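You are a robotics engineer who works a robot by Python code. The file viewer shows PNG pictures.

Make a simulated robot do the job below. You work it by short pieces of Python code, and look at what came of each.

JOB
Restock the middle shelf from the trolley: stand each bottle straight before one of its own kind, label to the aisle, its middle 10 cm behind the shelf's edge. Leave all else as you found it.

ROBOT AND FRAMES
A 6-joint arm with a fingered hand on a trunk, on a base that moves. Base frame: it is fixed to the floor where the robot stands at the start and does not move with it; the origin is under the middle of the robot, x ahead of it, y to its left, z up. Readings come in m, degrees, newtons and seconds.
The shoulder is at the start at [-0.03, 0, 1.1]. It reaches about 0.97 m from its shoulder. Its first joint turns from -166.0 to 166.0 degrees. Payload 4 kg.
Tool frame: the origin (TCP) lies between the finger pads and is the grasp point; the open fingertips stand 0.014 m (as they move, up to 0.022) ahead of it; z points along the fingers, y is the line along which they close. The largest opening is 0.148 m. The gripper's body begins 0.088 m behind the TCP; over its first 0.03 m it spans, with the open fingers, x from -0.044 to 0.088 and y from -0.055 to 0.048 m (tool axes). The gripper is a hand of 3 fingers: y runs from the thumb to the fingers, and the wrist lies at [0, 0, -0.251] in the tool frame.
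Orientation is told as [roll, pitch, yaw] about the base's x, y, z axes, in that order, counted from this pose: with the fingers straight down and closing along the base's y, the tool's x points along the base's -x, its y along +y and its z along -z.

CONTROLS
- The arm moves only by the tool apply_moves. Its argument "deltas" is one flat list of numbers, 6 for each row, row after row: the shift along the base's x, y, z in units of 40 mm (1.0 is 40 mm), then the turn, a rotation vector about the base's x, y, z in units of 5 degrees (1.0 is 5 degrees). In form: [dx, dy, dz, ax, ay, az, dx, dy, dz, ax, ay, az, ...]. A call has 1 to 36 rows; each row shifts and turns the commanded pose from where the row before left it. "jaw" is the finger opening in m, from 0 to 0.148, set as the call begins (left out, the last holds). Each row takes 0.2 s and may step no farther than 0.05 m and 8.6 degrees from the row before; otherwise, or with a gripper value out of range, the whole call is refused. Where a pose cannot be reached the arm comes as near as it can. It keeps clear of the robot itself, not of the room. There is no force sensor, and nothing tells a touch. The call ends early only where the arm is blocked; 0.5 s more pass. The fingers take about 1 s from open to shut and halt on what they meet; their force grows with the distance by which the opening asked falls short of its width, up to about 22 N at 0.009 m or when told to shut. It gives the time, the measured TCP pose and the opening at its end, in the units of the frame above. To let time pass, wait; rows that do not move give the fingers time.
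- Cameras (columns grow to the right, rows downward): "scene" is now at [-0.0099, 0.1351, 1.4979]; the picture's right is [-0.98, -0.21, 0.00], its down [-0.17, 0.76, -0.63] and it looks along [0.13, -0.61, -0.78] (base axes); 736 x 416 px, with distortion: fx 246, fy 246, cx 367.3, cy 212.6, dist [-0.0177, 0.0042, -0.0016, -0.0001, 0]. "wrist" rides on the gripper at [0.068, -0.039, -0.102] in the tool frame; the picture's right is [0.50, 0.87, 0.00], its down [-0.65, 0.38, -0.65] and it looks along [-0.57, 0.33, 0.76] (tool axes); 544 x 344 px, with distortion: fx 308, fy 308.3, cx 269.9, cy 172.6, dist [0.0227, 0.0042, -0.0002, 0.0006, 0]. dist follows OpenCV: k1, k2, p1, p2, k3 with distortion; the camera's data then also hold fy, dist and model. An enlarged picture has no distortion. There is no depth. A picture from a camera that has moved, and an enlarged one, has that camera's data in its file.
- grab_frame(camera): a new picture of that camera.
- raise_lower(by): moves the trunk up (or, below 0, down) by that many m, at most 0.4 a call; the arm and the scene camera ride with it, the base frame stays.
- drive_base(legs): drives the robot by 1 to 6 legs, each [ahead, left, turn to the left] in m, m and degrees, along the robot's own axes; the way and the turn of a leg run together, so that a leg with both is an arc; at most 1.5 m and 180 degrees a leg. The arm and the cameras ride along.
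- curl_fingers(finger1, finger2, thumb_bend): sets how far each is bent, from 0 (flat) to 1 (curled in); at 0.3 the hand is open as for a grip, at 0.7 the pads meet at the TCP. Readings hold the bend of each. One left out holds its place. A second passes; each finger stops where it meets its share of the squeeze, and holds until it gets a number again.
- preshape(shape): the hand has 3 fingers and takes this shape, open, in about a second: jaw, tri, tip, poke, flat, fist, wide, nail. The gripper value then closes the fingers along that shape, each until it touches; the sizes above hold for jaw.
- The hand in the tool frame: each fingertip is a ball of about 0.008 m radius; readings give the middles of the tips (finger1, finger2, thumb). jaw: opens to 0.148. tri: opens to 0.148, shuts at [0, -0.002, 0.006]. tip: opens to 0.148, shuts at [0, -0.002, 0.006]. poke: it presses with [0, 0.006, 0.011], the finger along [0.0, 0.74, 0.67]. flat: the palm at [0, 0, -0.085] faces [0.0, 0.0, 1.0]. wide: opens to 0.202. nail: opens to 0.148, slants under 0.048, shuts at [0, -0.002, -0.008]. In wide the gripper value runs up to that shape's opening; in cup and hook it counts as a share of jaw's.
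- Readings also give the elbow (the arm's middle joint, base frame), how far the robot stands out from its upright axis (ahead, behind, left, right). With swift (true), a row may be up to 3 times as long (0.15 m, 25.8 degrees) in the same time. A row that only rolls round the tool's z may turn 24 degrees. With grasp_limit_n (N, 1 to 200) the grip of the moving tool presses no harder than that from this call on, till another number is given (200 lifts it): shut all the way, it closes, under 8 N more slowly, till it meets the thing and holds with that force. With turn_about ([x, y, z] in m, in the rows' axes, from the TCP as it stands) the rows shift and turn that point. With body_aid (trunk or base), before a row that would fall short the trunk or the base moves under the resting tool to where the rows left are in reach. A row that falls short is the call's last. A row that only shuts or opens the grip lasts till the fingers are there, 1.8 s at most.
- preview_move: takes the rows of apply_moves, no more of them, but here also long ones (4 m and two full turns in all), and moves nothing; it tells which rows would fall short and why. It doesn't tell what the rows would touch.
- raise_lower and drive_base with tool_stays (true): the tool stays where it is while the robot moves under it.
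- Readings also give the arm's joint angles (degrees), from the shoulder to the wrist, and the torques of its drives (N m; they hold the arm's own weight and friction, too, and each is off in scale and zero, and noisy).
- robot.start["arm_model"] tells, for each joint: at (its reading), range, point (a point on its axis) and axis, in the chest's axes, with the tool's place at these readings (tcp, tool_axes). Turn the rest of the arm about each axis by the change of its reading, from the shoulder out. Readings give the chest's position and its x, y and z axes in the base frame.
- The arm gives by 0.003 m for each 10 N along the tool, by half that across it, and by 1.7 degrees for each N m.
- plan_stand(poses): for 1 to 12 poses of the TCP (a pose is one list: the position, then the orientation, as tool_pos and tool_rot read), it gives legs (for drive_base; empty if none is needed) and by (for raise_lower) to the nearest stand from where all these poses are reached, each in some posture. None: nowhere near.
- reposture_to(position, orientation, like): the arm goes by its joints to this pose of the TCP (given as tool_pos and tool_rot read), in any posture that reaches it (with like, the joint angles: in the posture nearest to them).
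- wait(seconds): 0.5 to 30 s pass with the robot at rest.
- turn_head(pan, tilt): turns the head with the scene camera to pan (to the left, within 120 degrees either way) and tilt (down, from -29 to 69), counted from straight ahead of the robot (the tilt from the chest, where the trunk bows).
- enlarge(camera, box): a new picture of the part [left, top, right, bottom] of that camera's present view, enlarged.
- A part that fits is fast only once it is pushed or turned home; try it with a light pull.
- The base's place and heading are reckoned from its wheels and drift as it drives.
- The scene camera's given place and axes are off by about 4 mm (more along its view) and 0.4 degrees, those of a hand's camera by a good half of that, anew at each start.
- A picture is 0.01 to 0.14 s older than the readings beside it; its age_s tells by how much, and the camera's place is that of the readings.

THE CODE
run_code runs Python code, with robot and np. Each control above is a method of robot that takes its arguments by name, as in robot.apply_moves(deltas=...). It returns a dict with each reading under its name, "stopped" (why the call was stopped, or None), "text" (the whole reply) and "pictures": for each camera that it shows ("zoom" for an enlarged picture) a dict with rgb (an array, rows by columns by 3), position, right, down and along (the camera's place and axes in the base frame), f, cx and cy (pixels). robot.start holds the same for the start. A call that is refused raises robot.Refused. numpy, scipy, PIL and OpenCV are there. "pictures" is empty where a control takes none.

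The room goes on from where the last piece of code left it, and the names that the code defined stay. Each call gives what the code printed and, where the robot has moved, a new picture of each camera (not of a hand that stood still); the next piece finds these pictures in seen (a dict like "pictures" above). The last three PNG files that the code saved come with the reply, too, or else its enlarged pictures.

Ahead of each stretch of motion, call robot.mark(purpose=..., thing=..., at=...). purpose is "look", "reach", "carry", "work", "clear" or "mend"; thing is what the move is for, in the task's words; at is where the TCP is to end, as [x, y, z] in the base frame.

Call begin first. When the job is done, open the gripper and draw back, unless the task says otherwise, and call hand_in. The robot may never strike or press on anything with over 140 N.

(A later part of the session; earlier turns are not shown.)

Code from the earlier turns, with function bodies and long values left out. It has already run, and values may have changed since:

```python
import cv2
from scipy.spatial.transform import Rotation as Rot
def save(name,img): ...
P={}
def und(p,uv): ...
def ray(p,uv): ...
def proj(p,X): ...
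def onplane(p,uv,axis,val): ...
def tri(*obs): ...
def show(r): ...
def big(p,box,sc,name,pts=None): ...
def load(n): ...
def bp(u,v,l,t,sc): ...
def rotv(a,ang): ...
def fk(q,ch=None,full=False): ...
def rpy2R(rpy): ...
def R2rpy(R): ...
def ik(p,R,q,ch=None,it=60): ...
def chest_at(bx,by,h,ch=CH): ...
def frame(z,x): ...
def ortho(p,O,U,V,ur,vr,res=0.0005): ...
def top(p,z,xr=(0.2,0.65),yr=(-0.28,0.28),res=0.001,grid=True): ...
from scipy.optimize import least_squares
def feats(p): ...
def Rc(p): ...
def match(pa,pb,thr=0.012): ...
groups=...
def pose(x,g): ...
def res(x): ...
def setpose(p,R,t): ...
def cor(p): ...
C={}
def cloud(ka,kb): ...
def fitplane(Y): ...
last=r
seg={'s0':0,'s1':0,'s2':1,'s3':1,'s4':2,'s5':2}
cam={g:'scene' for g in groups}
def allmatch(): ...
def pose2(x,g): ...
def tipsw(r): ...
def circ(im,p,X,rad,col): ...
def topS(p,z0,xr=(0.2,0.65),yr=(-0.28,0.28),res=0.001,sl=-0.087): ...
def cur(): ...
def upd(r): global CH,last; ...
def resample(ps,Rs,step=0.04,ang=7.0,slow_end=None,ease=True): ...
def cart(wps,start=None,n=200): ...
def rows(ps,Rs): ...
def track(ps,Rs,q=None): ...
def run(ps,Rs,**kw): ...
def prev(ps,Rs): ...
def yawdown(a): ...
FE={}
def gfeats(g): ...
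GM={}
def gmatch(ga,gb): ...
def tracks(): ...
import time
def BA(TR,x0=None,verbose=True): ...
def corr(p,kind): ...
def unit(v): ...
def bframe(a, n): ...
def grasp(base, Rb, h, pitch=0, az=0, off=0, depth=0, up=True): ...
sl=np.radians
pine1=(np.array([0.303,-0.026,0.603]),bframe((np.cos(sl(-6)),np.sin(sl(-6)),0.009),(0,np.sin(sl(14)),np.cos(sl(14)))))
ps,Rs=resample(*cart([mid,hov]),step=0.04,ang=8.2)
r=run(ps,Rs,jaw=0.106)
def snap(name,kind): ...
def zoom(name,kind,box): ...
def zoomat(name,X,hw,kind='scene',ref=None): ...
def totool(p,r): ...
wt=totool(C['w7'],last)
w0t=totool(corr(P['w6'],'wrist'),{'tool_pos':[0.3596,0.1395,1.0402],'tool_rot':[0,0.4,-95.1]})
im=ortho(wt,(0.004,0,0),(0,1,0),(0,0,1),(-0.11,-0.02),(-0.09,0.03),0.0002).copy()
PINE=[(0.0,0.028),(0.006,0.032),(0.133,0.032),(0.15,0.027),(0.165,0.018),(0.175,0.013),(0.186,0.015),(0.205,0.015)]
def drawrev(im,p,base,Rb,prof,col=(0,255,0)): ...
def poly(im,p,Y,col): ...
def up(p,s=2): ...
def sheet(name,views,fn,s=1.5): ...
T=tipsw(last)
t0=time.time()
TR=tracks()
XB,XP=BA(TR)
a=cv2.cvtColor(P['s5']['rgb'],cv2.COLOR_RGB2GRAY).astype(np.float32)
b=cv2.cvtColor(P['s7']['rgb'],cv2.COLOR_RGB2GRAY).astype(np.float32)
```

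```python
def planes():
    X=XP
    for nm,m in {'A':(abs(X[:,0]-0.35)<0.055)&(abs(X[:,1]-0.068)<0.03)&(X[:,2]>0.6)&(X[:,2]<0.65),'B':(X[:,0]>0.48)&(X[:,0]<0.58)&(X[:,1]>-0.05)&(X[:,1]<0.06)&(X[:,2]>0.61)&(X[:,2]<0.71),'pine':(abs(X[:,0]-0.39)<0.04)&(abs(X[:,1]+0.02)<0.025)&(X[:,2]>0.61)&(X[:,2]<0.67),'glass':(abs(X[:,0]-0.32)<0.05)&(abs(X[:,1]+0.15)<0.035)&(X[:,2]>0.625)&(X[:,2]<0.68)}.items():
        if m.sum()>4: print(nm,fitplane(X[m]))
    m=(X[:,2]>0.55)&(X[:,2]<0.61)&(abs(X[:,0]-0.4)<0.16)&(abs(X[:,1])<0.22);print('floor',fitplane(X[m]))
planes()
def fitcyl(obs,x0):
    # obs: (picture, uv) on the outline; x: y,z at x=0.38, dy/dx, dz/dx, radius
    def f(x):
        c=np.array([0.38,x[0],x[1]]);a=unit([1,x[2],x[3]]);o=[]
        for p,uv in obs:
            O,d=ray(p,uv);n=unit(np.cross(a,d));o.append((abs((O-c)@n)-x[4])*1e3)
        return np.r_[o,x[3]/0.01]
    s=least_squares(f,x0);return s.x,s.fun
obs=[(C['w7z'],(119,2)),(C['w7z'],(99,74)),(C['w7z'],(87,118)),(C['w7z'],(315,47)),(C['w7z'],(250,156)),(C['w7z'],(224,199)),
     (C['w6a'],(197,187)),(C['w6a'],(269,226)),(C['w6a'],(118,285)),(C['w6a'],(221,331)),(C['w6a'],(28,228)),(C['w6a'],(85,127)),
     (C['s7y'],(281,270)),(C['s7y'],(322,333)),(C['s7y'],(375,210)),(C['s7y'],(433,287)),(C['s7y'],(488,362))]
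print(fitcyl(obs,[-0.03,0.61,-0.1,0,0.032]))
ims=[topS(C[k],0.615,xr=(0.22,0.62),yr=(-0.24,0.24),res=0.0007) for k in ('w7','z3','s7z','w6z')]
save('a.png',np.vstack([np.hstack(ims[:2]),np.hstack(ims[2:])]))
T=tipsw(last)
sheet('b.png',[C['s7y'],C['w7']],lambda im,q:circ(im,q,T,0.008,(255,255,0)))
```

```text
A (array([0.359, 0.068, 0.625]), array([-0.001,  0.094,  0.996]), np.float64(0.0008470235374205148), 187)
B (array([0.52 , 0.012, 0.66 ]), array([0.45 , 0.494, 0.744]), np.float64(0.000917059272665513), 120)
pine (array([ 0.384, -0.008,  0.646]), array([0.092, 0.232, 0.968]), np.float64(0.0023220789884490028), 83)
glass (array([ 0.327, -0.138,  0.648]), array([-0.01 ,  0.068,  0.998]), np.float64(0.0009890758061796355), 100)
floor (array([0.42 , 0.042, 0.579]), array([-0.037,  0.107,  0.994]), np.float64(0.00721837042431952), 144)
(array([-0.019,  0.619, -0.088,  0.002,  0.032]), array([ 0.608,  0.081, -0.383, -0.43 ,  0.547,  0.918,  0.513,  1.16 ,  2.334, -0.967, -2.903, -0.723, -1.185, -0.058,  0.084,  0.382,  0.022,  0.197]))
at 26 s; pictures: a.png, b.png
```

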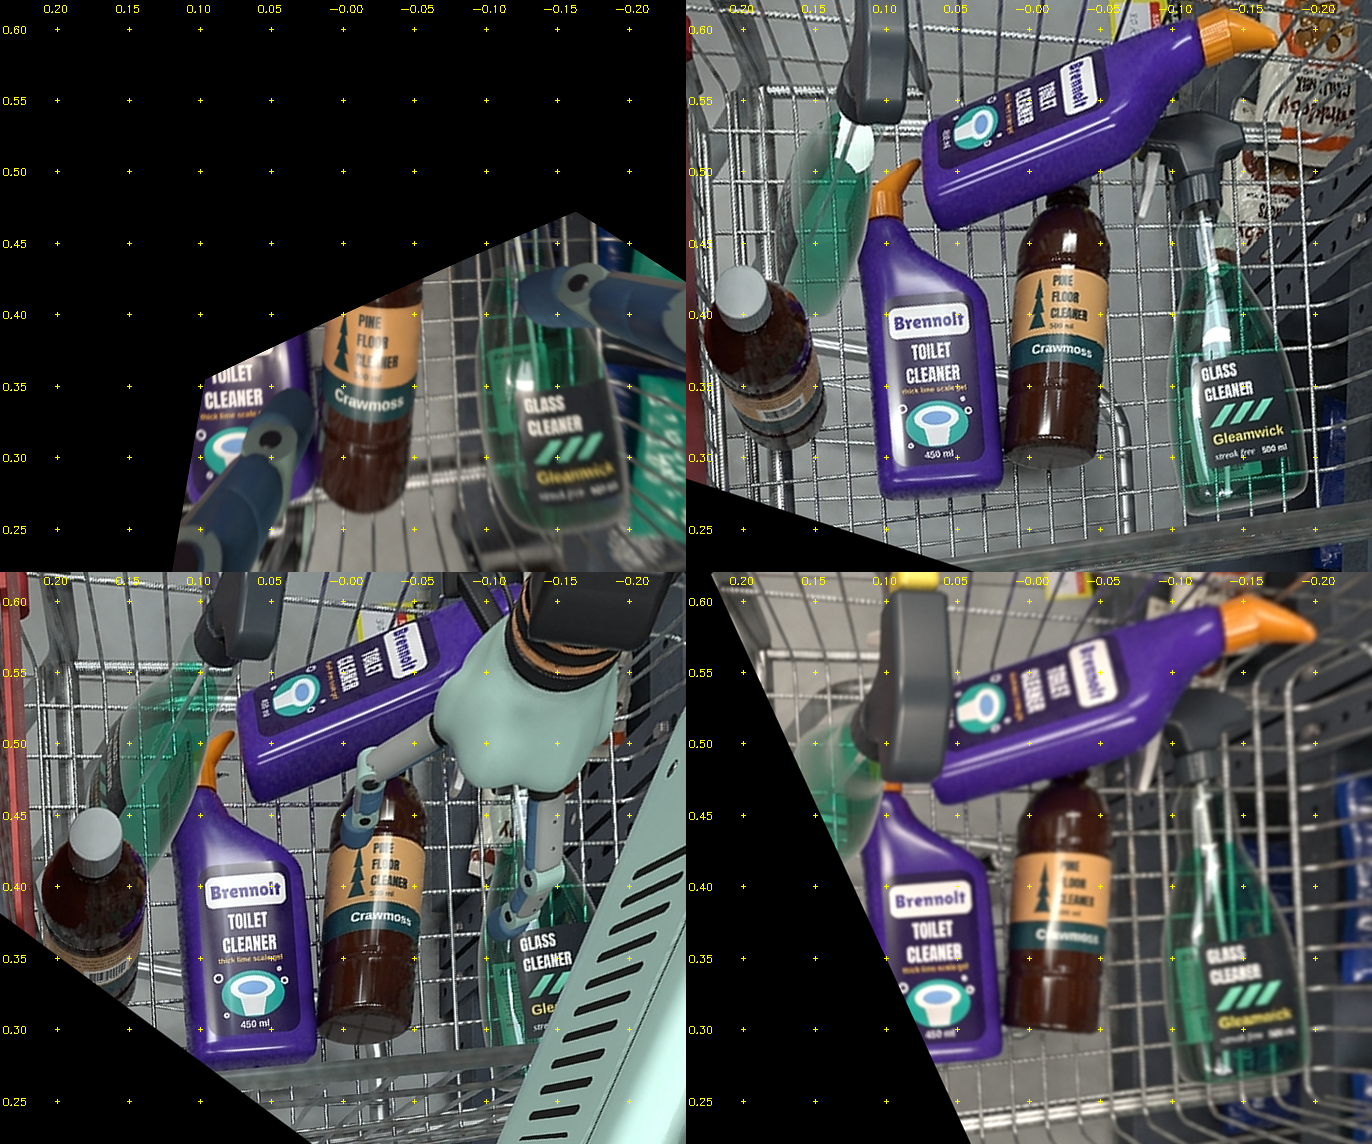

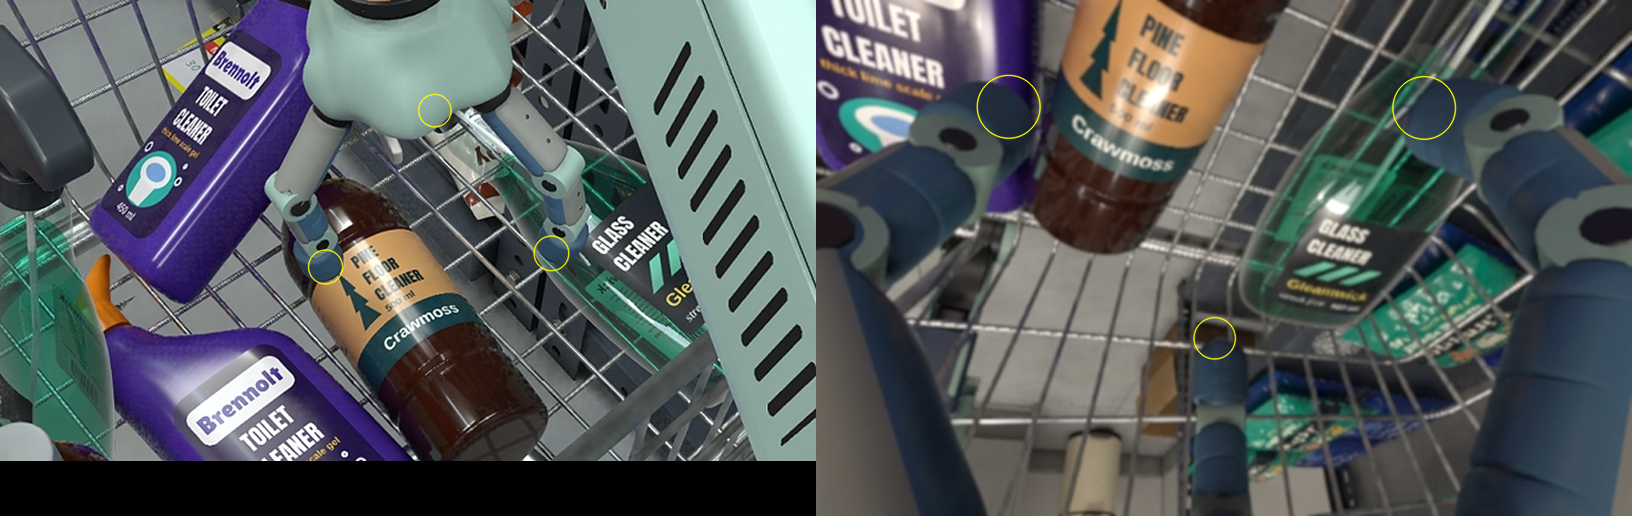

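```python
pine1=(np.array([0.299,-0.0119,0.618]),bframe((1,-0.088,0.008),(0,np.sin(sl(14)),np.cos(sl(14)))))
G=grasp(*pine1,0.079,7,7,0.020,0.003);print(G)
robot.mark(purpose='reach',thing='lying pine floor cleaner bottle',at=[float(v) for v in G[0]])
ps,Rs=resample(*cart([(G[0]-G[1][:,2]*0.045,G[1]),G]),step=0.025,slow_end=(0.03,0.011))
print(len(ps))
r=run(ps,Rs);show(r);print(r['fingertips'])
snap('w8','wrist');zoomat('s8z',G[0],55)
```

```text
(array([ 0.376, -0.039,  0.618]), array([[ 0.988, -0.088, -0.124],
       [-0.102, -0.989, -0.11 ],
       [-0.113,  0.121, -0.986]]))
8
err [ 0.474 -2.036  2.33 ] [ 0.023  0.307 -0.12 ]
stopped None
clock 27.3
tool_pos [0.3764, -0.041, 0.6204]
tool_rot [7.0, -6.8, 174.0]
finger_gap 0.1048
bend [0.41, 0.41, 0.42]
joint angles [19.7, 66.6, 0.0, 79.0, -10.2, 31.5, 85.0]
joint torques [1.54, -21.13, -0.85, -2.76, -0.12, -0.08, -0.06]
elbow [0.2408, 0.0633, 1.1605]
robot x, y, heading [-0.0853, 0.1824, 0.2]
trunk travel left (down, up) [-0.251, 0.065]
chest position [-0.1438, 0.1835, 1.1049]
head pan, tilt [-34.9, 52.1]
[[0.0527, 0.0307, 0.0061], [-0.0537, 0.0302, 0.0066], [0.0002, -0.0603, 0.0056]]
at 27 s; pictures: scene, wrist, 070_zoom.png
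```

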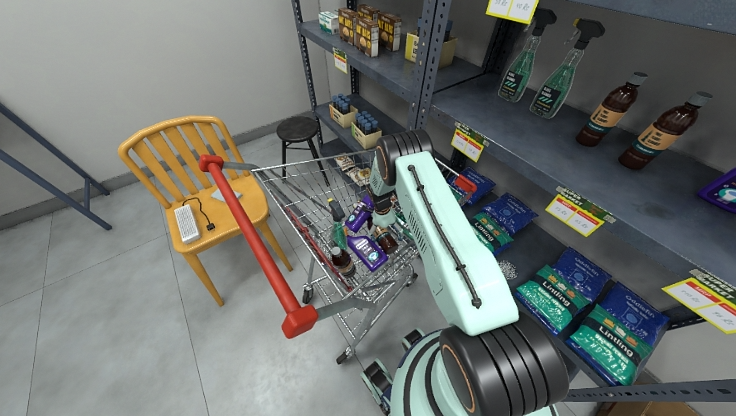

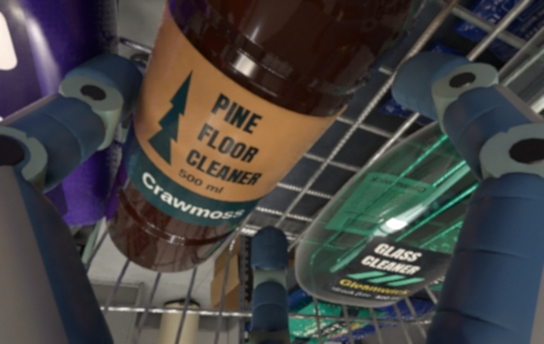

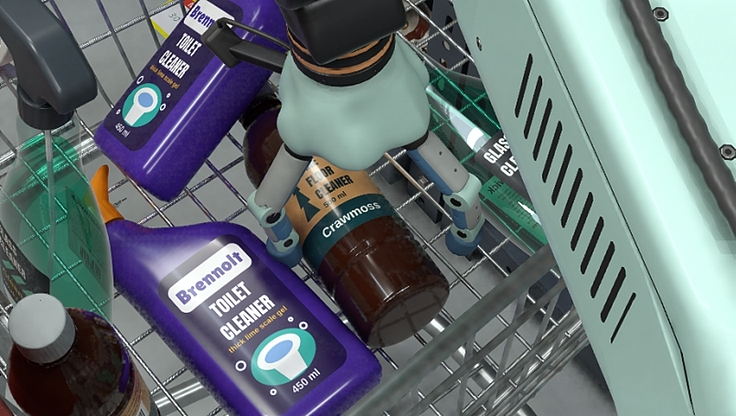

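```python
def grip(jaw,n=1,**kw):
    return upd(robot.apply_moves(deltas=[0.0]*6*n,jaw=jaw,**kw))
r=grip(0.0);show(r);print(r['fingertips'])
snap('w9','wrist');zoomat('s9z',G[0],55)
T=tipsw(last)
sheet('a.png',[C['w8'],C['w9'],C['s8z'],C['s9z']],lambda im,q:drawrev(im,q,*pine1,PINE))
```

```text
stopped None
clock 30.0
tool_pos [0.3764, -0.0409, 0.6201]
tool_rot [7.1, -6.8, 174.1]
finger_gap 0.071
bend [0.57, 0.58, 0.44]
joint angles [19.6, 66.6, 0.0, 79.0, -10.4, 31.4, 85.2]
joint torques [2.43, -22.1, -0.99, -3.12, -0.27, -0.13, -0.01]
elbow [0.2376, 0.0643, 1.1618]
robot x, y, heading [-0.0853, 0.1824, 0.2]
trunk travel left (down, up) [-0.251, 0.065]
chest position [-0.1437, 0.1834, 1.1048]
head pan, tilt [-34.9, 52.1]
[[0.0268, 0.0164, 0.0063], [-0.0244, 0.015, 0.0061], [-0.0002, -0.0613, 0.0044]]
at 30 s; pictures: scene, wrist, a.png
```

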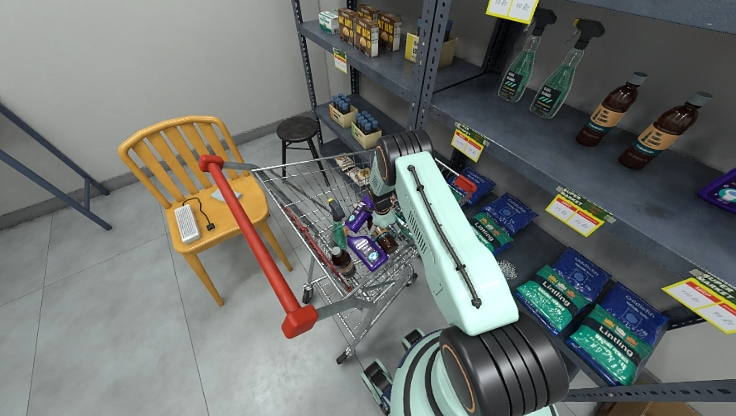

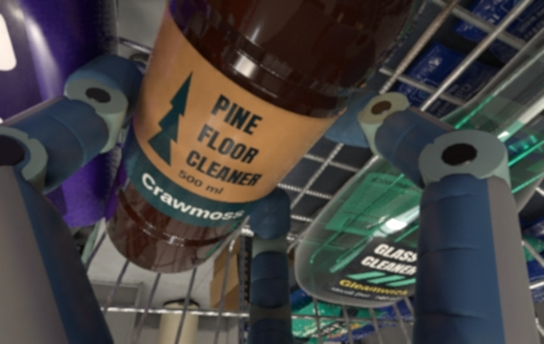

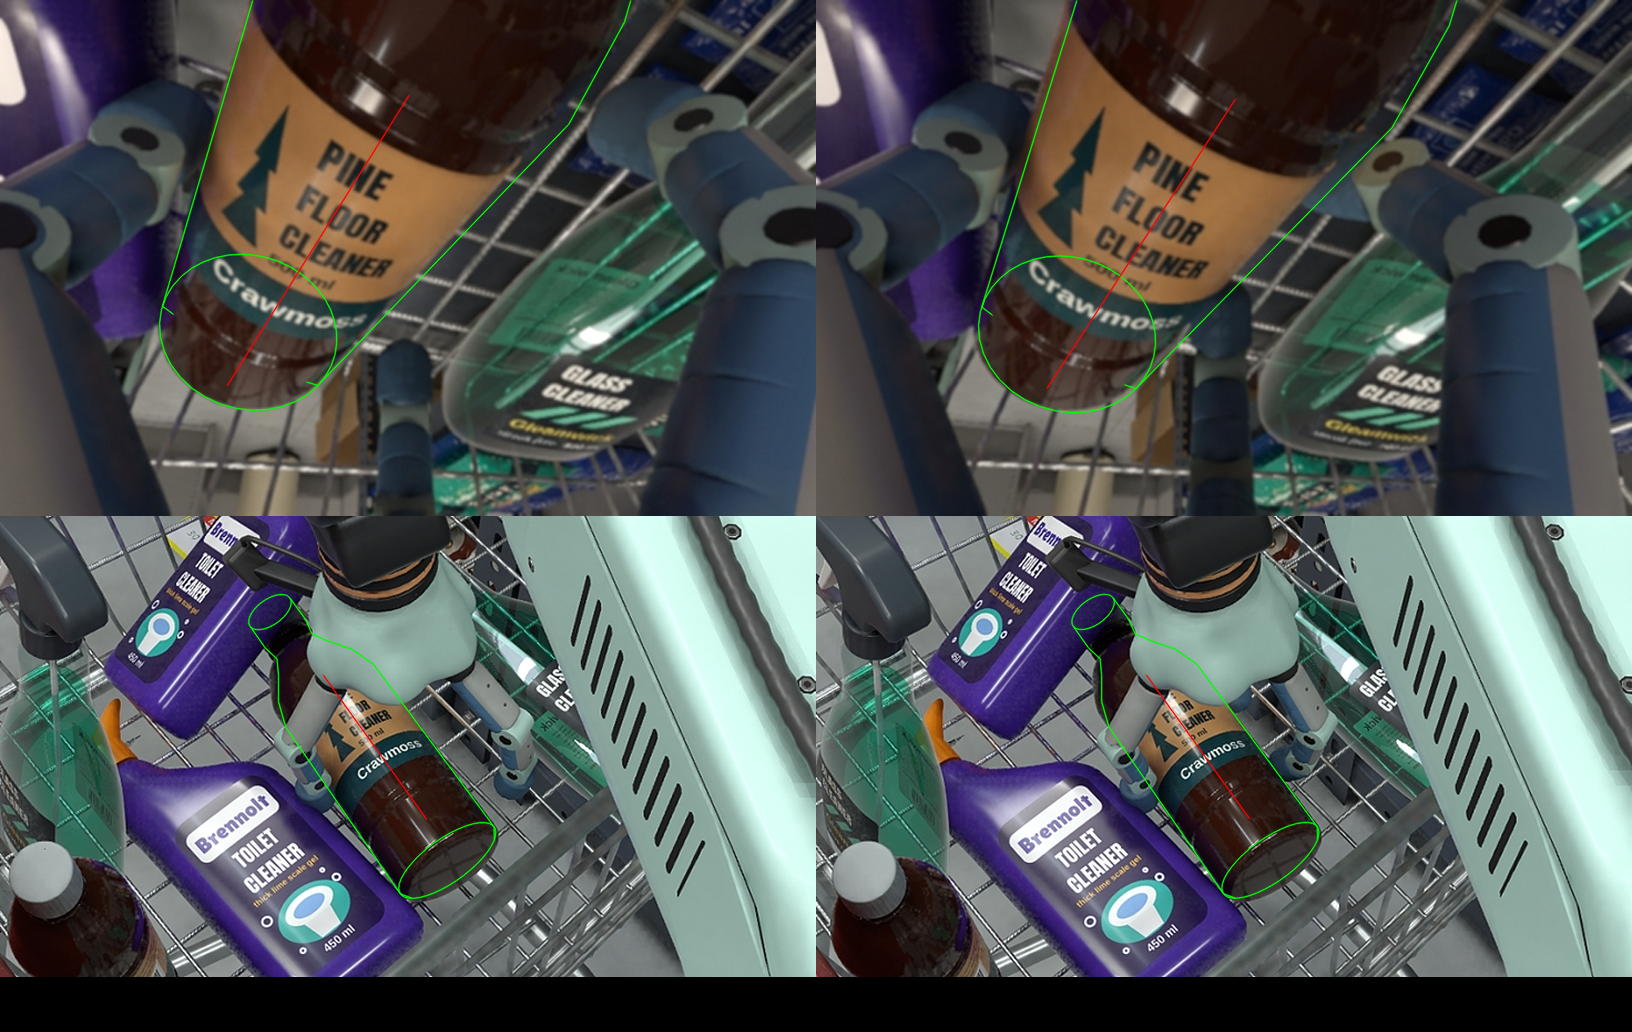

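```python
for k in ('s7a','s7b','s7c','s7d'): pass
save('a.png',np.vstack([np.hstack([P['s7a']['rgb'],P['s7b']['rgb']]),np.hstack([P['s7c']['rgb'],P['s7d']['rgb']])]))
m=(XP[:,1]<-0.3)&(XP[:,2]>0.85)&(XP[:,2]<1.45)&(XP[:,1]>-0.9)
Y=XP[m];Y=Y[np.argsort(Y[:,0])];print(len(Y));print(Y[::3])
```

```text
67
[[ 0.184 -0.395  1.157]
 [ 0.187 -0.391  1.154]
 [ 0.193 -0.391  1.163]
 [ 0.198 -0.402  1.153]
 [ 0.202 -0.386  1.17 ]
 [ 0.205 -0.388  1.188]
 [ 0.207 -0.39   1.163]
 [ 0.208 -0.384  1.188]
 [ 0.211 -0.389  1.179]
 [ 0.213 -0.392  1.162]
 [ 0.216 -0.384  1.167]
 [ 0.217 -0.389  1.173]
 [ 0.221 -0.393  1.179]
 [ 0.226 -0.394  1.141]
 [ 0.278 -0.382  1.163]
 [ 0.295 -0.39   1.197]
 [ 0.3   -0.378  1.208]
 [ 0.307 -0.4    1.164]
 [ 0.318 -0.401  1.21 ]
 [ 0.324 -0.396  1.156]
 [ 0.567 -0.336  0.989]
 [ 0.906 -0.363  1.153]
 [ 0.974 -0.333  1.145]]
at 30 s; pictures: a.png
```

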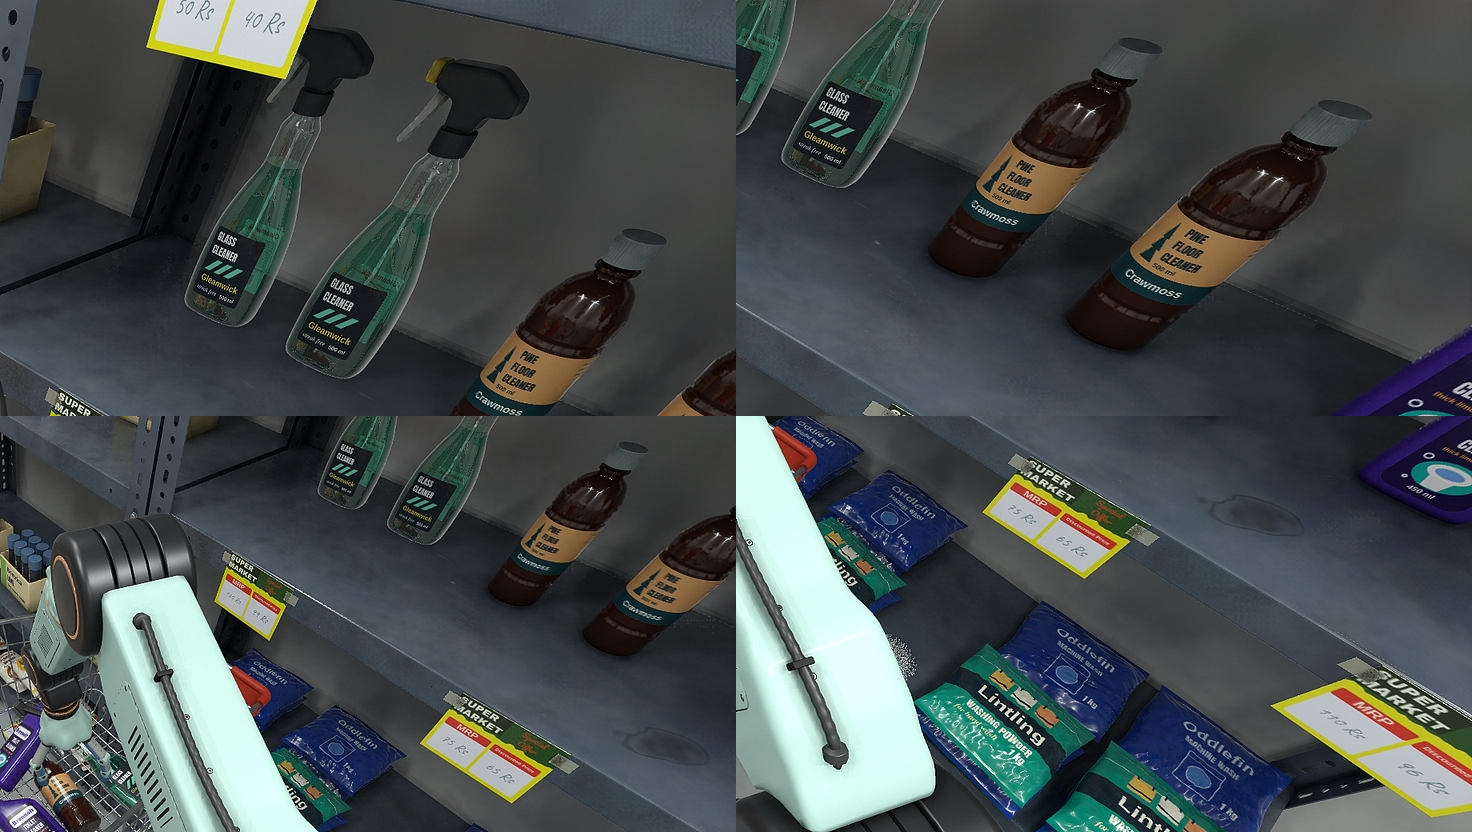

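```python
for nm,a,b in [('tag1 BL',('z5',(288,287)),('s7c',(215,190))),('tag1 BR',('z5',(331,346)),('s7c',(274,224))),('tag1 TR',('z5',(362,320)),('s7c',(286,189))),
 ('tag3 BL',('z0b',(334,382)),('s7d',(535,289))),('tag3 BR',('z0b',(419,399)),('s7d',(696,400))),('tag3 TL',('z0b',(356,353)),('s7d',(599,264))),
 ('uptag BR',('z5',(611,40)),('s7a',(287,79))),('glass1',('z11',(356,233)),('s7a',(220,284))),('glass2',('z11',(487,338)),('s7a',(330,334))),
 ('pine2 cap',('z0b',(217,82)),('s7b',(610,110))),('stain',('z0b',(265,277)),('s7d',(514,99))),('toilet1 bowl',('z0b',(323,204)),('s7d',(708,57)))]:
    print(nm,tri((C[a[0]],a[1]),(C[b[0]],b[1])))
for z in (1.0,1.01,1.02):
    print(z,[np.round(onplane(C[k],uv,2,z),3) for k,uv in [('z5',(272,183)),('z5',(470,412)),('z0b',(203,315)),('z0b',(540,366))]])
    print('  ',[np.round(onplane(C[k],uv,2,z),3) for k,uv in [('s7c',(170,96)),('s7c',(400,251)),('s7d',(200,-8)),('s7d',(560,200)),('s7d',(735,296))]])
def topH(p,z,xr=(-0.6,0.65),yr=(-0.85,-0.28),res=0.001):
    im=ortho(p,(0,0,z),(-1,0,0),(0,-1,0),(-xr[1],-xr[0]),(-yr[1],-yr[0]),res).copy()
    for x in np.arange(np.ceil(xr[0]*20)/20,xr[1],0.05):
        u=int(round((xr[1]-x)/res))
        if abs(round(x*10)-x*10)<0.01: cv2.putText(im,'%.1f'%x,(u-12,12),0,0.4,(255,255,0),1)
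        for y in np.arange(np.ceil(yr[0]*20)/20,yr[1],0.05): cv2.drawMarker(im,(u,int(round((y-yr[0])/res))),(255,255,0),cv2.MARKER_CROSS,5,1)
    for y in np.arange(np.ceil(yr[0]*20)/20,yr[1],0.05): cv2.putText(im,'%.2f'%y,(2,int(round((y-yr[0])/res))+4),0,0.4,(255,255,0),1)
    return im
def mosaic(ks,z,**kw):
    out=None
    for k in ks:
        im=topH(C[k],z,**kw)
        if out is None: out=im
        else:
            m=cv2.erode((im.sum(2)>0).astype(np.uint8),np.ones((15,15)))>0;out[m]=im[m]
    return out
g=lambda im:(255*(im/255.)**0.6).astype(np.uint8)
save('a.png',g(np.vstack([mosaic(['s7','s7c','s7d','s7b','s7a'],1.01),mosaic(['s0','z0b','z5'],1.01)])))
```

```text
tag1 BL (array([ 0.357, -0.273,  0.979]), array([0.001, 0.001]))
tag1 BR (array([ 0.229, -0.229,  1.022]), array([0.005, 0.005]))
tag1 TR (array([ 0.227, -0.222,  1.082]), array([0.001, 0.001]))
tag3 BL (array([-0.234, -0.218,  1.032]), array([0.001, 0.001]))
tag3 BR (array([-0.326, -0.206,  1.04 ]), array([0.001, 0.001]))
tag3 TL (array([-0.237, -0.221,  1.082]), array([0.003, 0.003]))
uptag BR (array([ 0.246, -0.226,  1.349]), array([0.002, 0.002]))
glass1 (array([ 0.305, -0.389,  1.164]), array([0.002, 0.002]))
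glass2 (array([ 0.201, -0.395,  1.16 ]), array([0., 0.]))
pine2 cap (array([-0.038, -0.383,  1.289]), array([0.002, 0.002]))
stain (array([-0.13 , -0.286,  1.12 ]), array([0.003, 0.003]))
toilet1 bowl (array([-0.185, -0.366,  1.172]), array([0.003, 0.003]))
1.0 [array([ 0.55 , -0.359,  1.   ]), array([ 0.115, -0.344,  1.   ]), array([-0.082, -0.336,  1.   ]), array([-0.522, -0.325,  1.   ])]
   [array([ 0.581, -0.386,  1.   ]), array([ 0.105, -0.356,  1.   ]), array([ 0.143, -0.363,  1.   ]), array([-0.227, -0.38 ,  1.   ]), array([-0.347, -0.392,  1.   ])]
1.01 [array([ 0.54 , -0.347,  1.01 ]), array([ 0.113, -0.332,  1.01 ]), array([-0.081, -0.326,  1.01 ]), array([-0.512, -0.315,  1.01 ])]
   [array([ 0.569, -0.371,  1.01 ]), array([ 0.102, -0.341,  1.01 ]), array([ 0.139, -0.348,  1.01 ]), array([-0.223, -0.365,  1.01 ]), array([-0.341, -0.377,  1.01 ])]
1.02 [array([ 0.529, -0.335,  1.02 ]), array([ 0.112, -0.32 ,  1.02 ]), array([-0.079, -0.316,  1.02 ]), array([-0.501, -0.305,  1.02 ])]
   [array([ 0.556, -0.356,  1.02 ]), array([ 0.099, -0.327,  1.02 ]), array([ 0.135, -0.333,  1.02 ]), array([-0.219, -0.35 ,  1.02 ]), array([-0.335, -0.362,  1.02 ])]
at 30 s; pictures: a.png
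```

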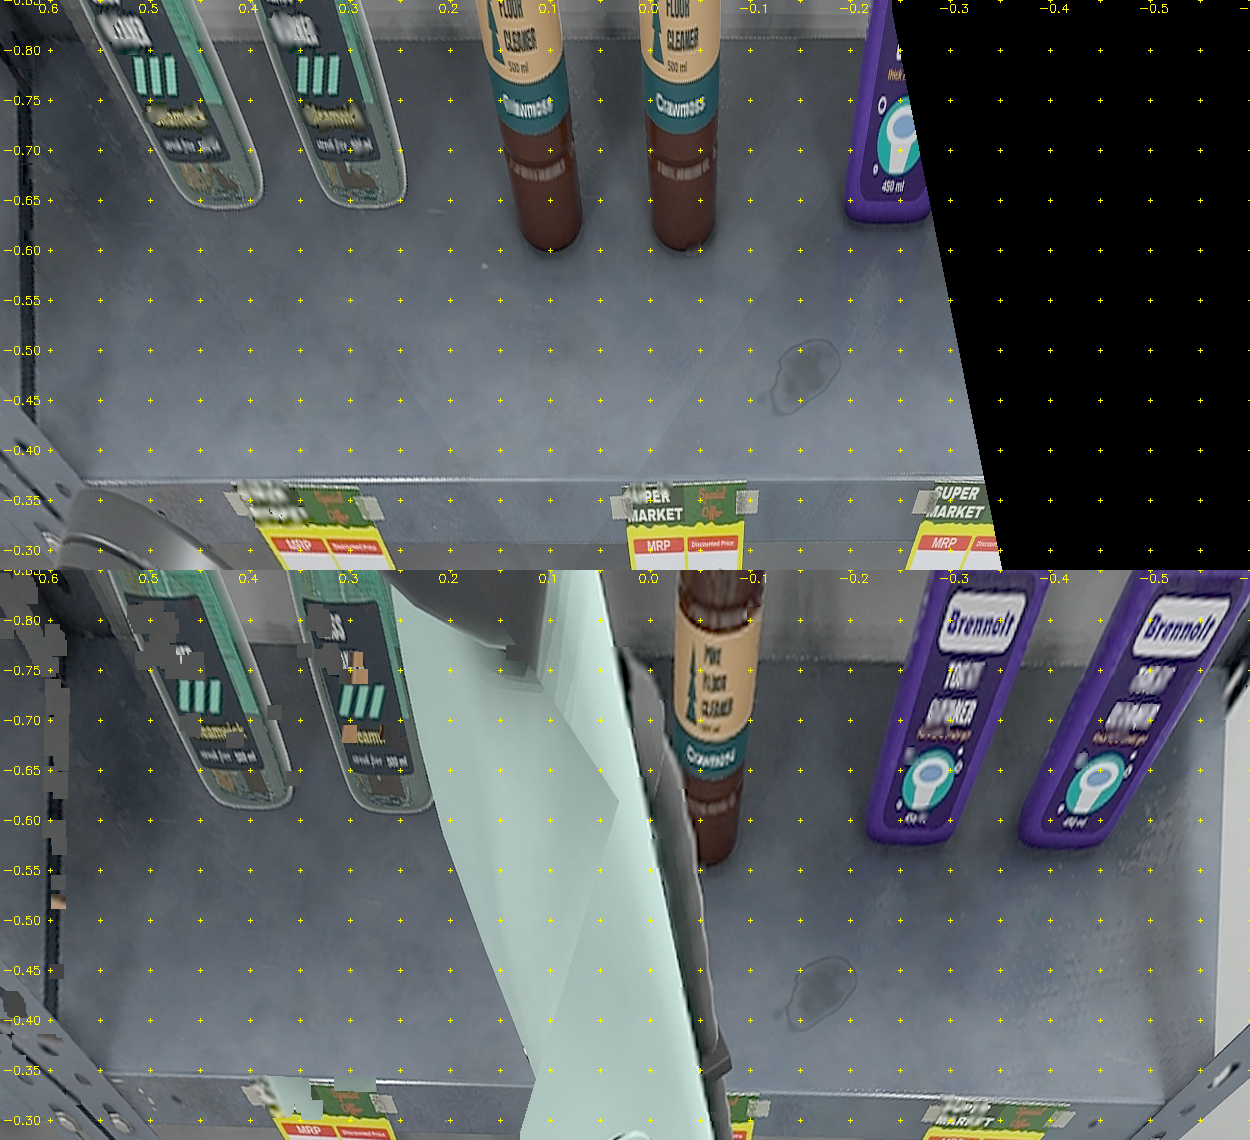

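```python
def floorim(p,z=0.0,xr=(-0.6,1.4),yr=(-0.6,1.4),res=0.003):
    return cv2.cvtColor(ortho(p,(0,0,z),(0,-1,0),(1,0,0),(-yr[1],-yr[0]),xr,res),cv2.COLOR_RGB2GRAY)
def rg(a,b): return np.dstack([a,b,b])
a=rg(floorim(corr(P['s3'],'scene')),floorim(corr(P['s4'],'scene')))
b=rg(floorim(corr(P['s1'],'scene')),floorim(corr(P['s5'],'scene')))
save('a.png',cv2.resize(np.hstack([a,b]),None,fx=1.4,fy=1.4,interpolation=cv2.INTER_CUBIC))
a=rg(floorim(corr(P['s1'],'scene'),0.45,(0.5,1.4),(-0.5,0.8),0.0015),floorim(corr(P['s5'],'scene'),0.45,(0.5,1.4),(-0.5,0.8),0.0015))
b=rg(floorim(corr(P['s1'],'scene'),0.62,(0.1,1.0),(-0.5,0.8),0.0015),floorim(corr(P['s5'],'scene'),0.62,(0.1,1.0),(-0.5,0.8),0.0015))
save('b.png',np.hstack([a,b]))
```

```text
at 30 s; pictures: a.png, b.png
```

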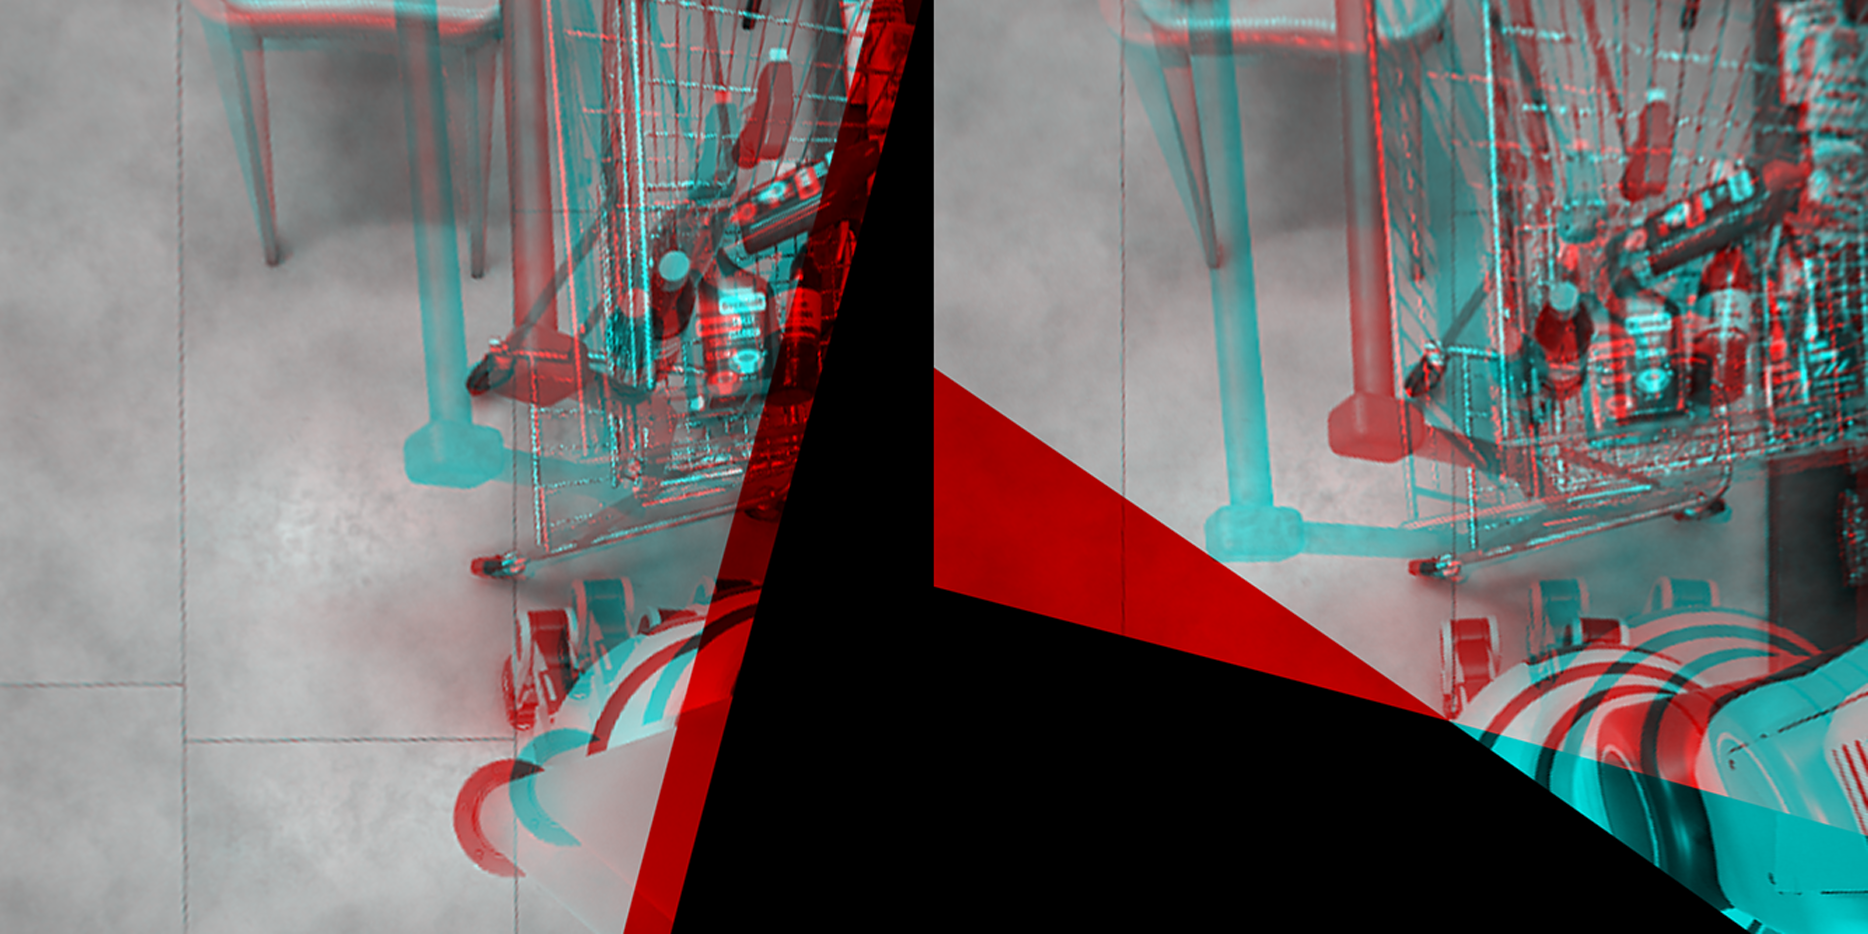

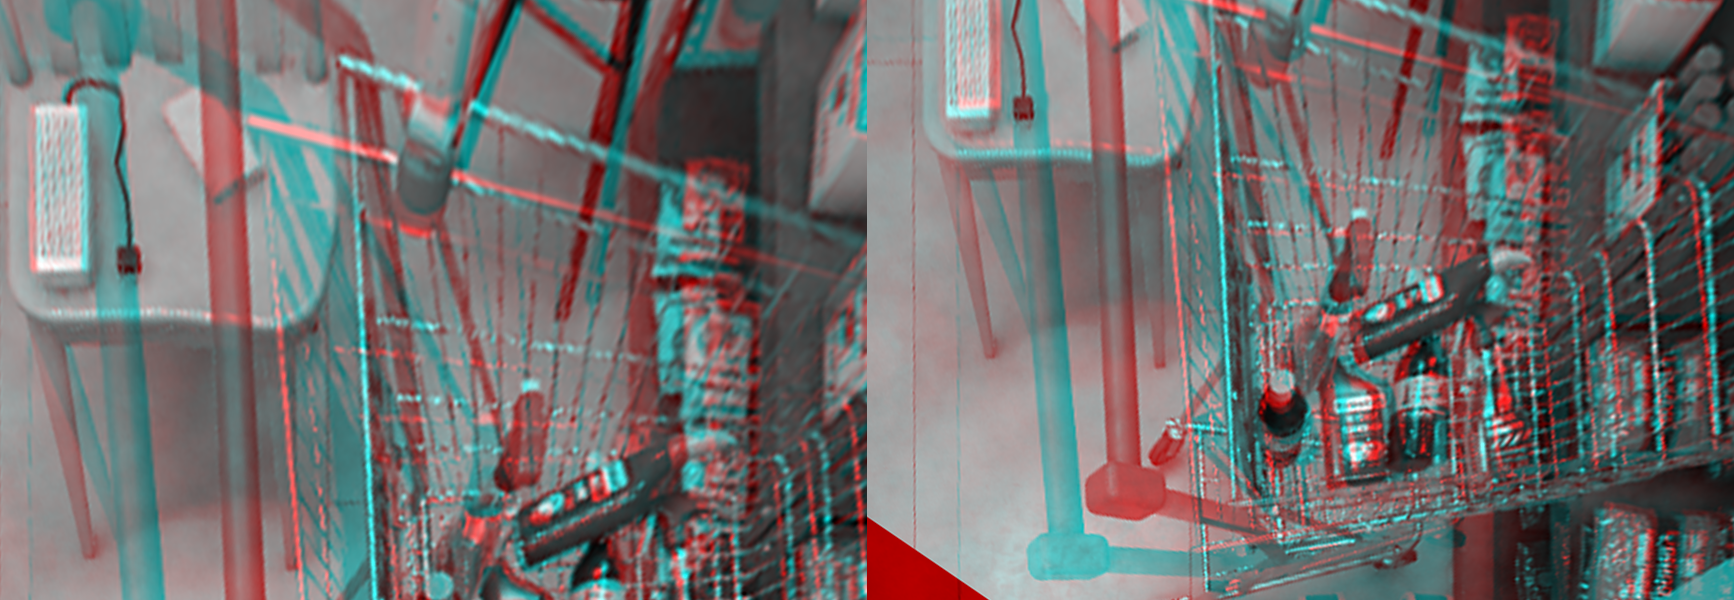

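```python
MAN=[[('z5',(288,287)),('s7c',(215,190))],[('z5',(362,320)),('s7c',(286,189))],[('z0b',(334,382)),('s7d',(535,289))],[('z0b',(419,399)),('s7d',(696,400))],
 [('z5',(611,40)),('s7a',(287,79))],[('z11',(356,233)),('s7a',(220,284))],[('z11',(487,338)),('s7a',(330,334))],[('z0b',(217,82)),('s7b',(610,110))]]
def gof(k): return [g for g in groups if k in groups[g]][0]
def pose3(x,g,trol):
    gs=list(groups);o=0 if cam[g]=='scene' else 6
    R=Rc(P[g]);t=np.array(P[g]['position'])
    t=t+R@x[o+3:o+6];R=R@Rot.from_rotvec(x[o:o+3]).as_matrix()
    i=gs.index(g);v=x[21+6*i:27+6*i];R=Rot.from_rotvec(v[:3]).as_matrix()@R;t=t+v[3:]
    if seg[g]<2:
        for d in [x[12+3*seg[g]:15+3*seg[g]]]+([x[18:21]] if trol else []):
            Rz=Rot.from_rotvec([0,0,d[2]]).as_matrix();t=Rz@t+np.r_[d[:2],0];R=Rz@R
    return R,t
def BA(TR,x0=None):
    gs=list(groups)
    OB=[[(g,FE[g][0][k],FE[g][2][k]) for g,k in t] for t in TR]
    for m in MAN:
        for rep in range(3): OB.append([(gof(k),unit(np.r_[und(P[k],uv)[0],1]),1.5/P[k]['f']) for k,uv in m])
    ti=np.array([i for i,t in enumerate(OB) for _ in t]);gi=np.array([gs.index(o[0]) for t in OB for o in t])
    b=np.array([o[1] for t in OB for o in t]);sg=np.array([o[2] for t in OB for o in t]);N=len(OB)
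    sig=np.r_[[0.005]*3,0.003,0.003,0.006,[0.003]*3,0.002,0.002,0.003,[0.003,0.003,0.003]*2,0.03,0.03,0.03,([0.0012]*3+[0.0007]*3)*len(gs)]
    def geo(x,w,tl):
        ps=[[pose3(x,g,k) for g in gs] for k in (0,1)];R=np.array([[p[0] for p in q] for q in ps]);t=np.array([[p[1] for p in q] for q in ps])
        d=np.einsum('nij,nj->ni',R[tl[ti],gi],b);o=t[tl[ti],gi]
        Mx=(np.eye(3)-d[:,:,None]*d[:,None,:])*w[:,None,None]
        A=np.zeros((N,3,3));B=np.zeros((N,3));np.add.at(A,ti,Mx);np.add.at(B,ti,np.einsum('nij,nj->ni',Mx,o))
        X=np.linalg.solve(A+1e-9*np.eye(3),B[...,None])[...,0]
        v=X[ti]-o;rng=np.linalg.norm(v,axis=1)
        return np.cross(d,v)/rng[:,None]/sg[:,None],X,rng,(v*d).sum(1)
    x=np.zeros(len(sig));x[:len(x0)]=x0
    w=np.ones(len(ti))
    X=geo(x,w,np.ones(N,int))[1]
    tl=((X[:,0]>0.1)&(X[:,0]<0.66)&(X[:,1]>-0.3)&(X[:,1]<0.42)&(X[:,2]>0.45)&(X[:,2]<1.1)).astype(int)
    X0=geo(x,w,np.zeros(N,int))[1]
    bad=(tl==0)&(((X0[:,0]>0.1)&(X0[:,0]<0.66)&(X0[:,1]>-0.3)&(X0[:,1]<0.42)&(X0[:,2]>0.03))|((X0[:,2]>1.05)&(X0[:,0]<0.5)&(X0[:,1]>-0.58)&(X0[:,2]<1.28)))
    for it,sc in enumerate([10,5,3,2,1.5,1,1,1,1,1]):
        e,X,rng,dep=geo(x,w,tl);w=1/(sg*np.clip(rng,0.1,3))**2*1e-6
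        e,X,rng,dep=geo(x,w,tl)
        en=np.linalg.norm(e,axis=1);en[dep<0.06]=1e3
        m=np.zeros(N);np.maximum.at(m,ti,en);m[bad]=1e4;rw=0.5/np.sqrt(1+(m[ti]/sc)**2)**1.5
        F=lambda x:np.r_[(geo(x,w,tl)[0]*rw[:,None]).ravel(),x/sig]
        f0=F(x);J=np.array([(F(x+np.eye(len(x))[k]*sig[k]*0.01)-f0)/0.01 for k in range(len(x))]).T
        x=x-np.linalg.solve(J.T@J,J.T@f0)*sig
    print('res',np.median(en),'inl trolley',(m[tl==1]<2).mean(),'room',(m[(tl==0)&~bad]<2).mean(),((tl==0)&~bad).sum(),'man',m[-3*len(MAN)::3])
    print('scene',np.degrees(x[:3]),x[3:6]*1e3,'wrist',np.degrees(x[6:9]),x[9:12]*1e3,'\nodo,trolley',x[12:21]*([1e3,1e3,57.3]*3))
    print('max per view',abs(x[21:].reshape(-1,6)*([57.3]*3+[1e3]*3)).max(0))
    for g,ks in groups.items():
        for k in ks: C[k]=setpose(P[k],*pose3(x,g,1));CR[k]=setpose(P[k],*pose3(x,g,0))
    return x,X[m<2]
CR={}
XB,XP=BA(TR,np.r_[XB[:12],np.zeros(6),-0.004,0.024,sl(-1.5)])
planes()
for m in MAN+[[('z0b',(265,277)),('s7d',(514,99))],[('z0b',(323,204)),('s7d',(708,57))]]: print(m[0],tri(*[(CR[k],uv) for k,uv in m]))
def mosaic(ks,z,D=None,**kw):
    out=None
    for k in ks:
        im=topH((D or C)[k],z,**kw)
        if out is None: out=im
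        else:
            m=cv2.erode((im.sum(2)>0).astype(np.uint8),np.ones((5,5)))>0;out[m]=im[m]
    return out
gam=lambda im:(255*(im/255.)**0.6).astype(np.uint8)
save('a.png',gam(np.vstack([mosaic(['s7','s7c','s7d','s7b','s7a'],1.01,CR),mosaic(['s0','z0b','z5'],1.01,CR)])))
```

```text
res 0.28732722427638213 inl trolley 0.9558441558441558 room 0.8857677902621723 534 man [0.435 0.318 0.193 0.551 0.64  0.214 0.032 0.663]
scene [ 0.004 -0.081 -0.078] [-1.517  3.79   1.184] wrist [-0.09   0.029 -0.009] [ 0.469 -0.125 -1.613] 
odo,trolley [-0.843  1.483 -0.009 -0.807 -0.57   0.012 -2.798 34.52  -2.071]
max per view [0.043 0.022 0.03  0.23  0.261 0.374]
A (array([0.357, 0.071, 0.62 ]), array([-0.004,  0.083,  0.997]), np.float64(0.0007988734210939611), 212)
B (array([0.522, 0.012, 0.654]), array([0.449, 0.484, 0.751]), np.float64(0.0008579359573778608), 130)
pine (array([ 0.386, -0.01 ,  0.642]), array([0.065, 0.239, 0.969]), np.float64(0.002349453188097276), 95)
glass (array([ 0.326, -0.137,  0.643]), array([-0.008,  0.074,  0.997]), np.float64(0.0007464844766271355), 100)
floor (array([0.462, 0.052, 0.578]), array([0.061, 0.09 , 0.994]), np.float64(0.012009568782725306), 214)
('z5', (288, 287)) (array([ 0.429, -0.385,  0.883]), array([0.001, 0.001]))
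('z5', (362, 320)) (array([ 0.28 , -0.339,  0.995]), array([0., 0.]))
('z0b', (334, 382)) (array([-0.279, -0.353,  0.919]), array([0.001, 0.001]))
('z0b', (419, 399)) (array([-0.395, -0.346,  0.923]), array([0.001, 0.001]))
('z5', (611, 40)) (array([ 0.305, -0.35 ,  1.317]), array([0.001, 0.001]))
('z11', (356, 233)) (array([ 0.404, -0.599,  1.064]), array([0., 0.]))
('z11', (487, 338)) (array([ 0.267, -0.598,  1.065]), array([0., 0.]))
('z0b', (217, 82)) (array([-0.034, -0.594,  1.222]), array([0.001, 0.001]))
('z0b', (265, 277)) (array([-0.148, -0.437,  1.026]), array([0.002, 0.002]))
('z0b', (323, 204)) (array([-0.222, -0.563,  1.077]), array([0.001, 0.001]))
at 30 s; pictures: a.png
```

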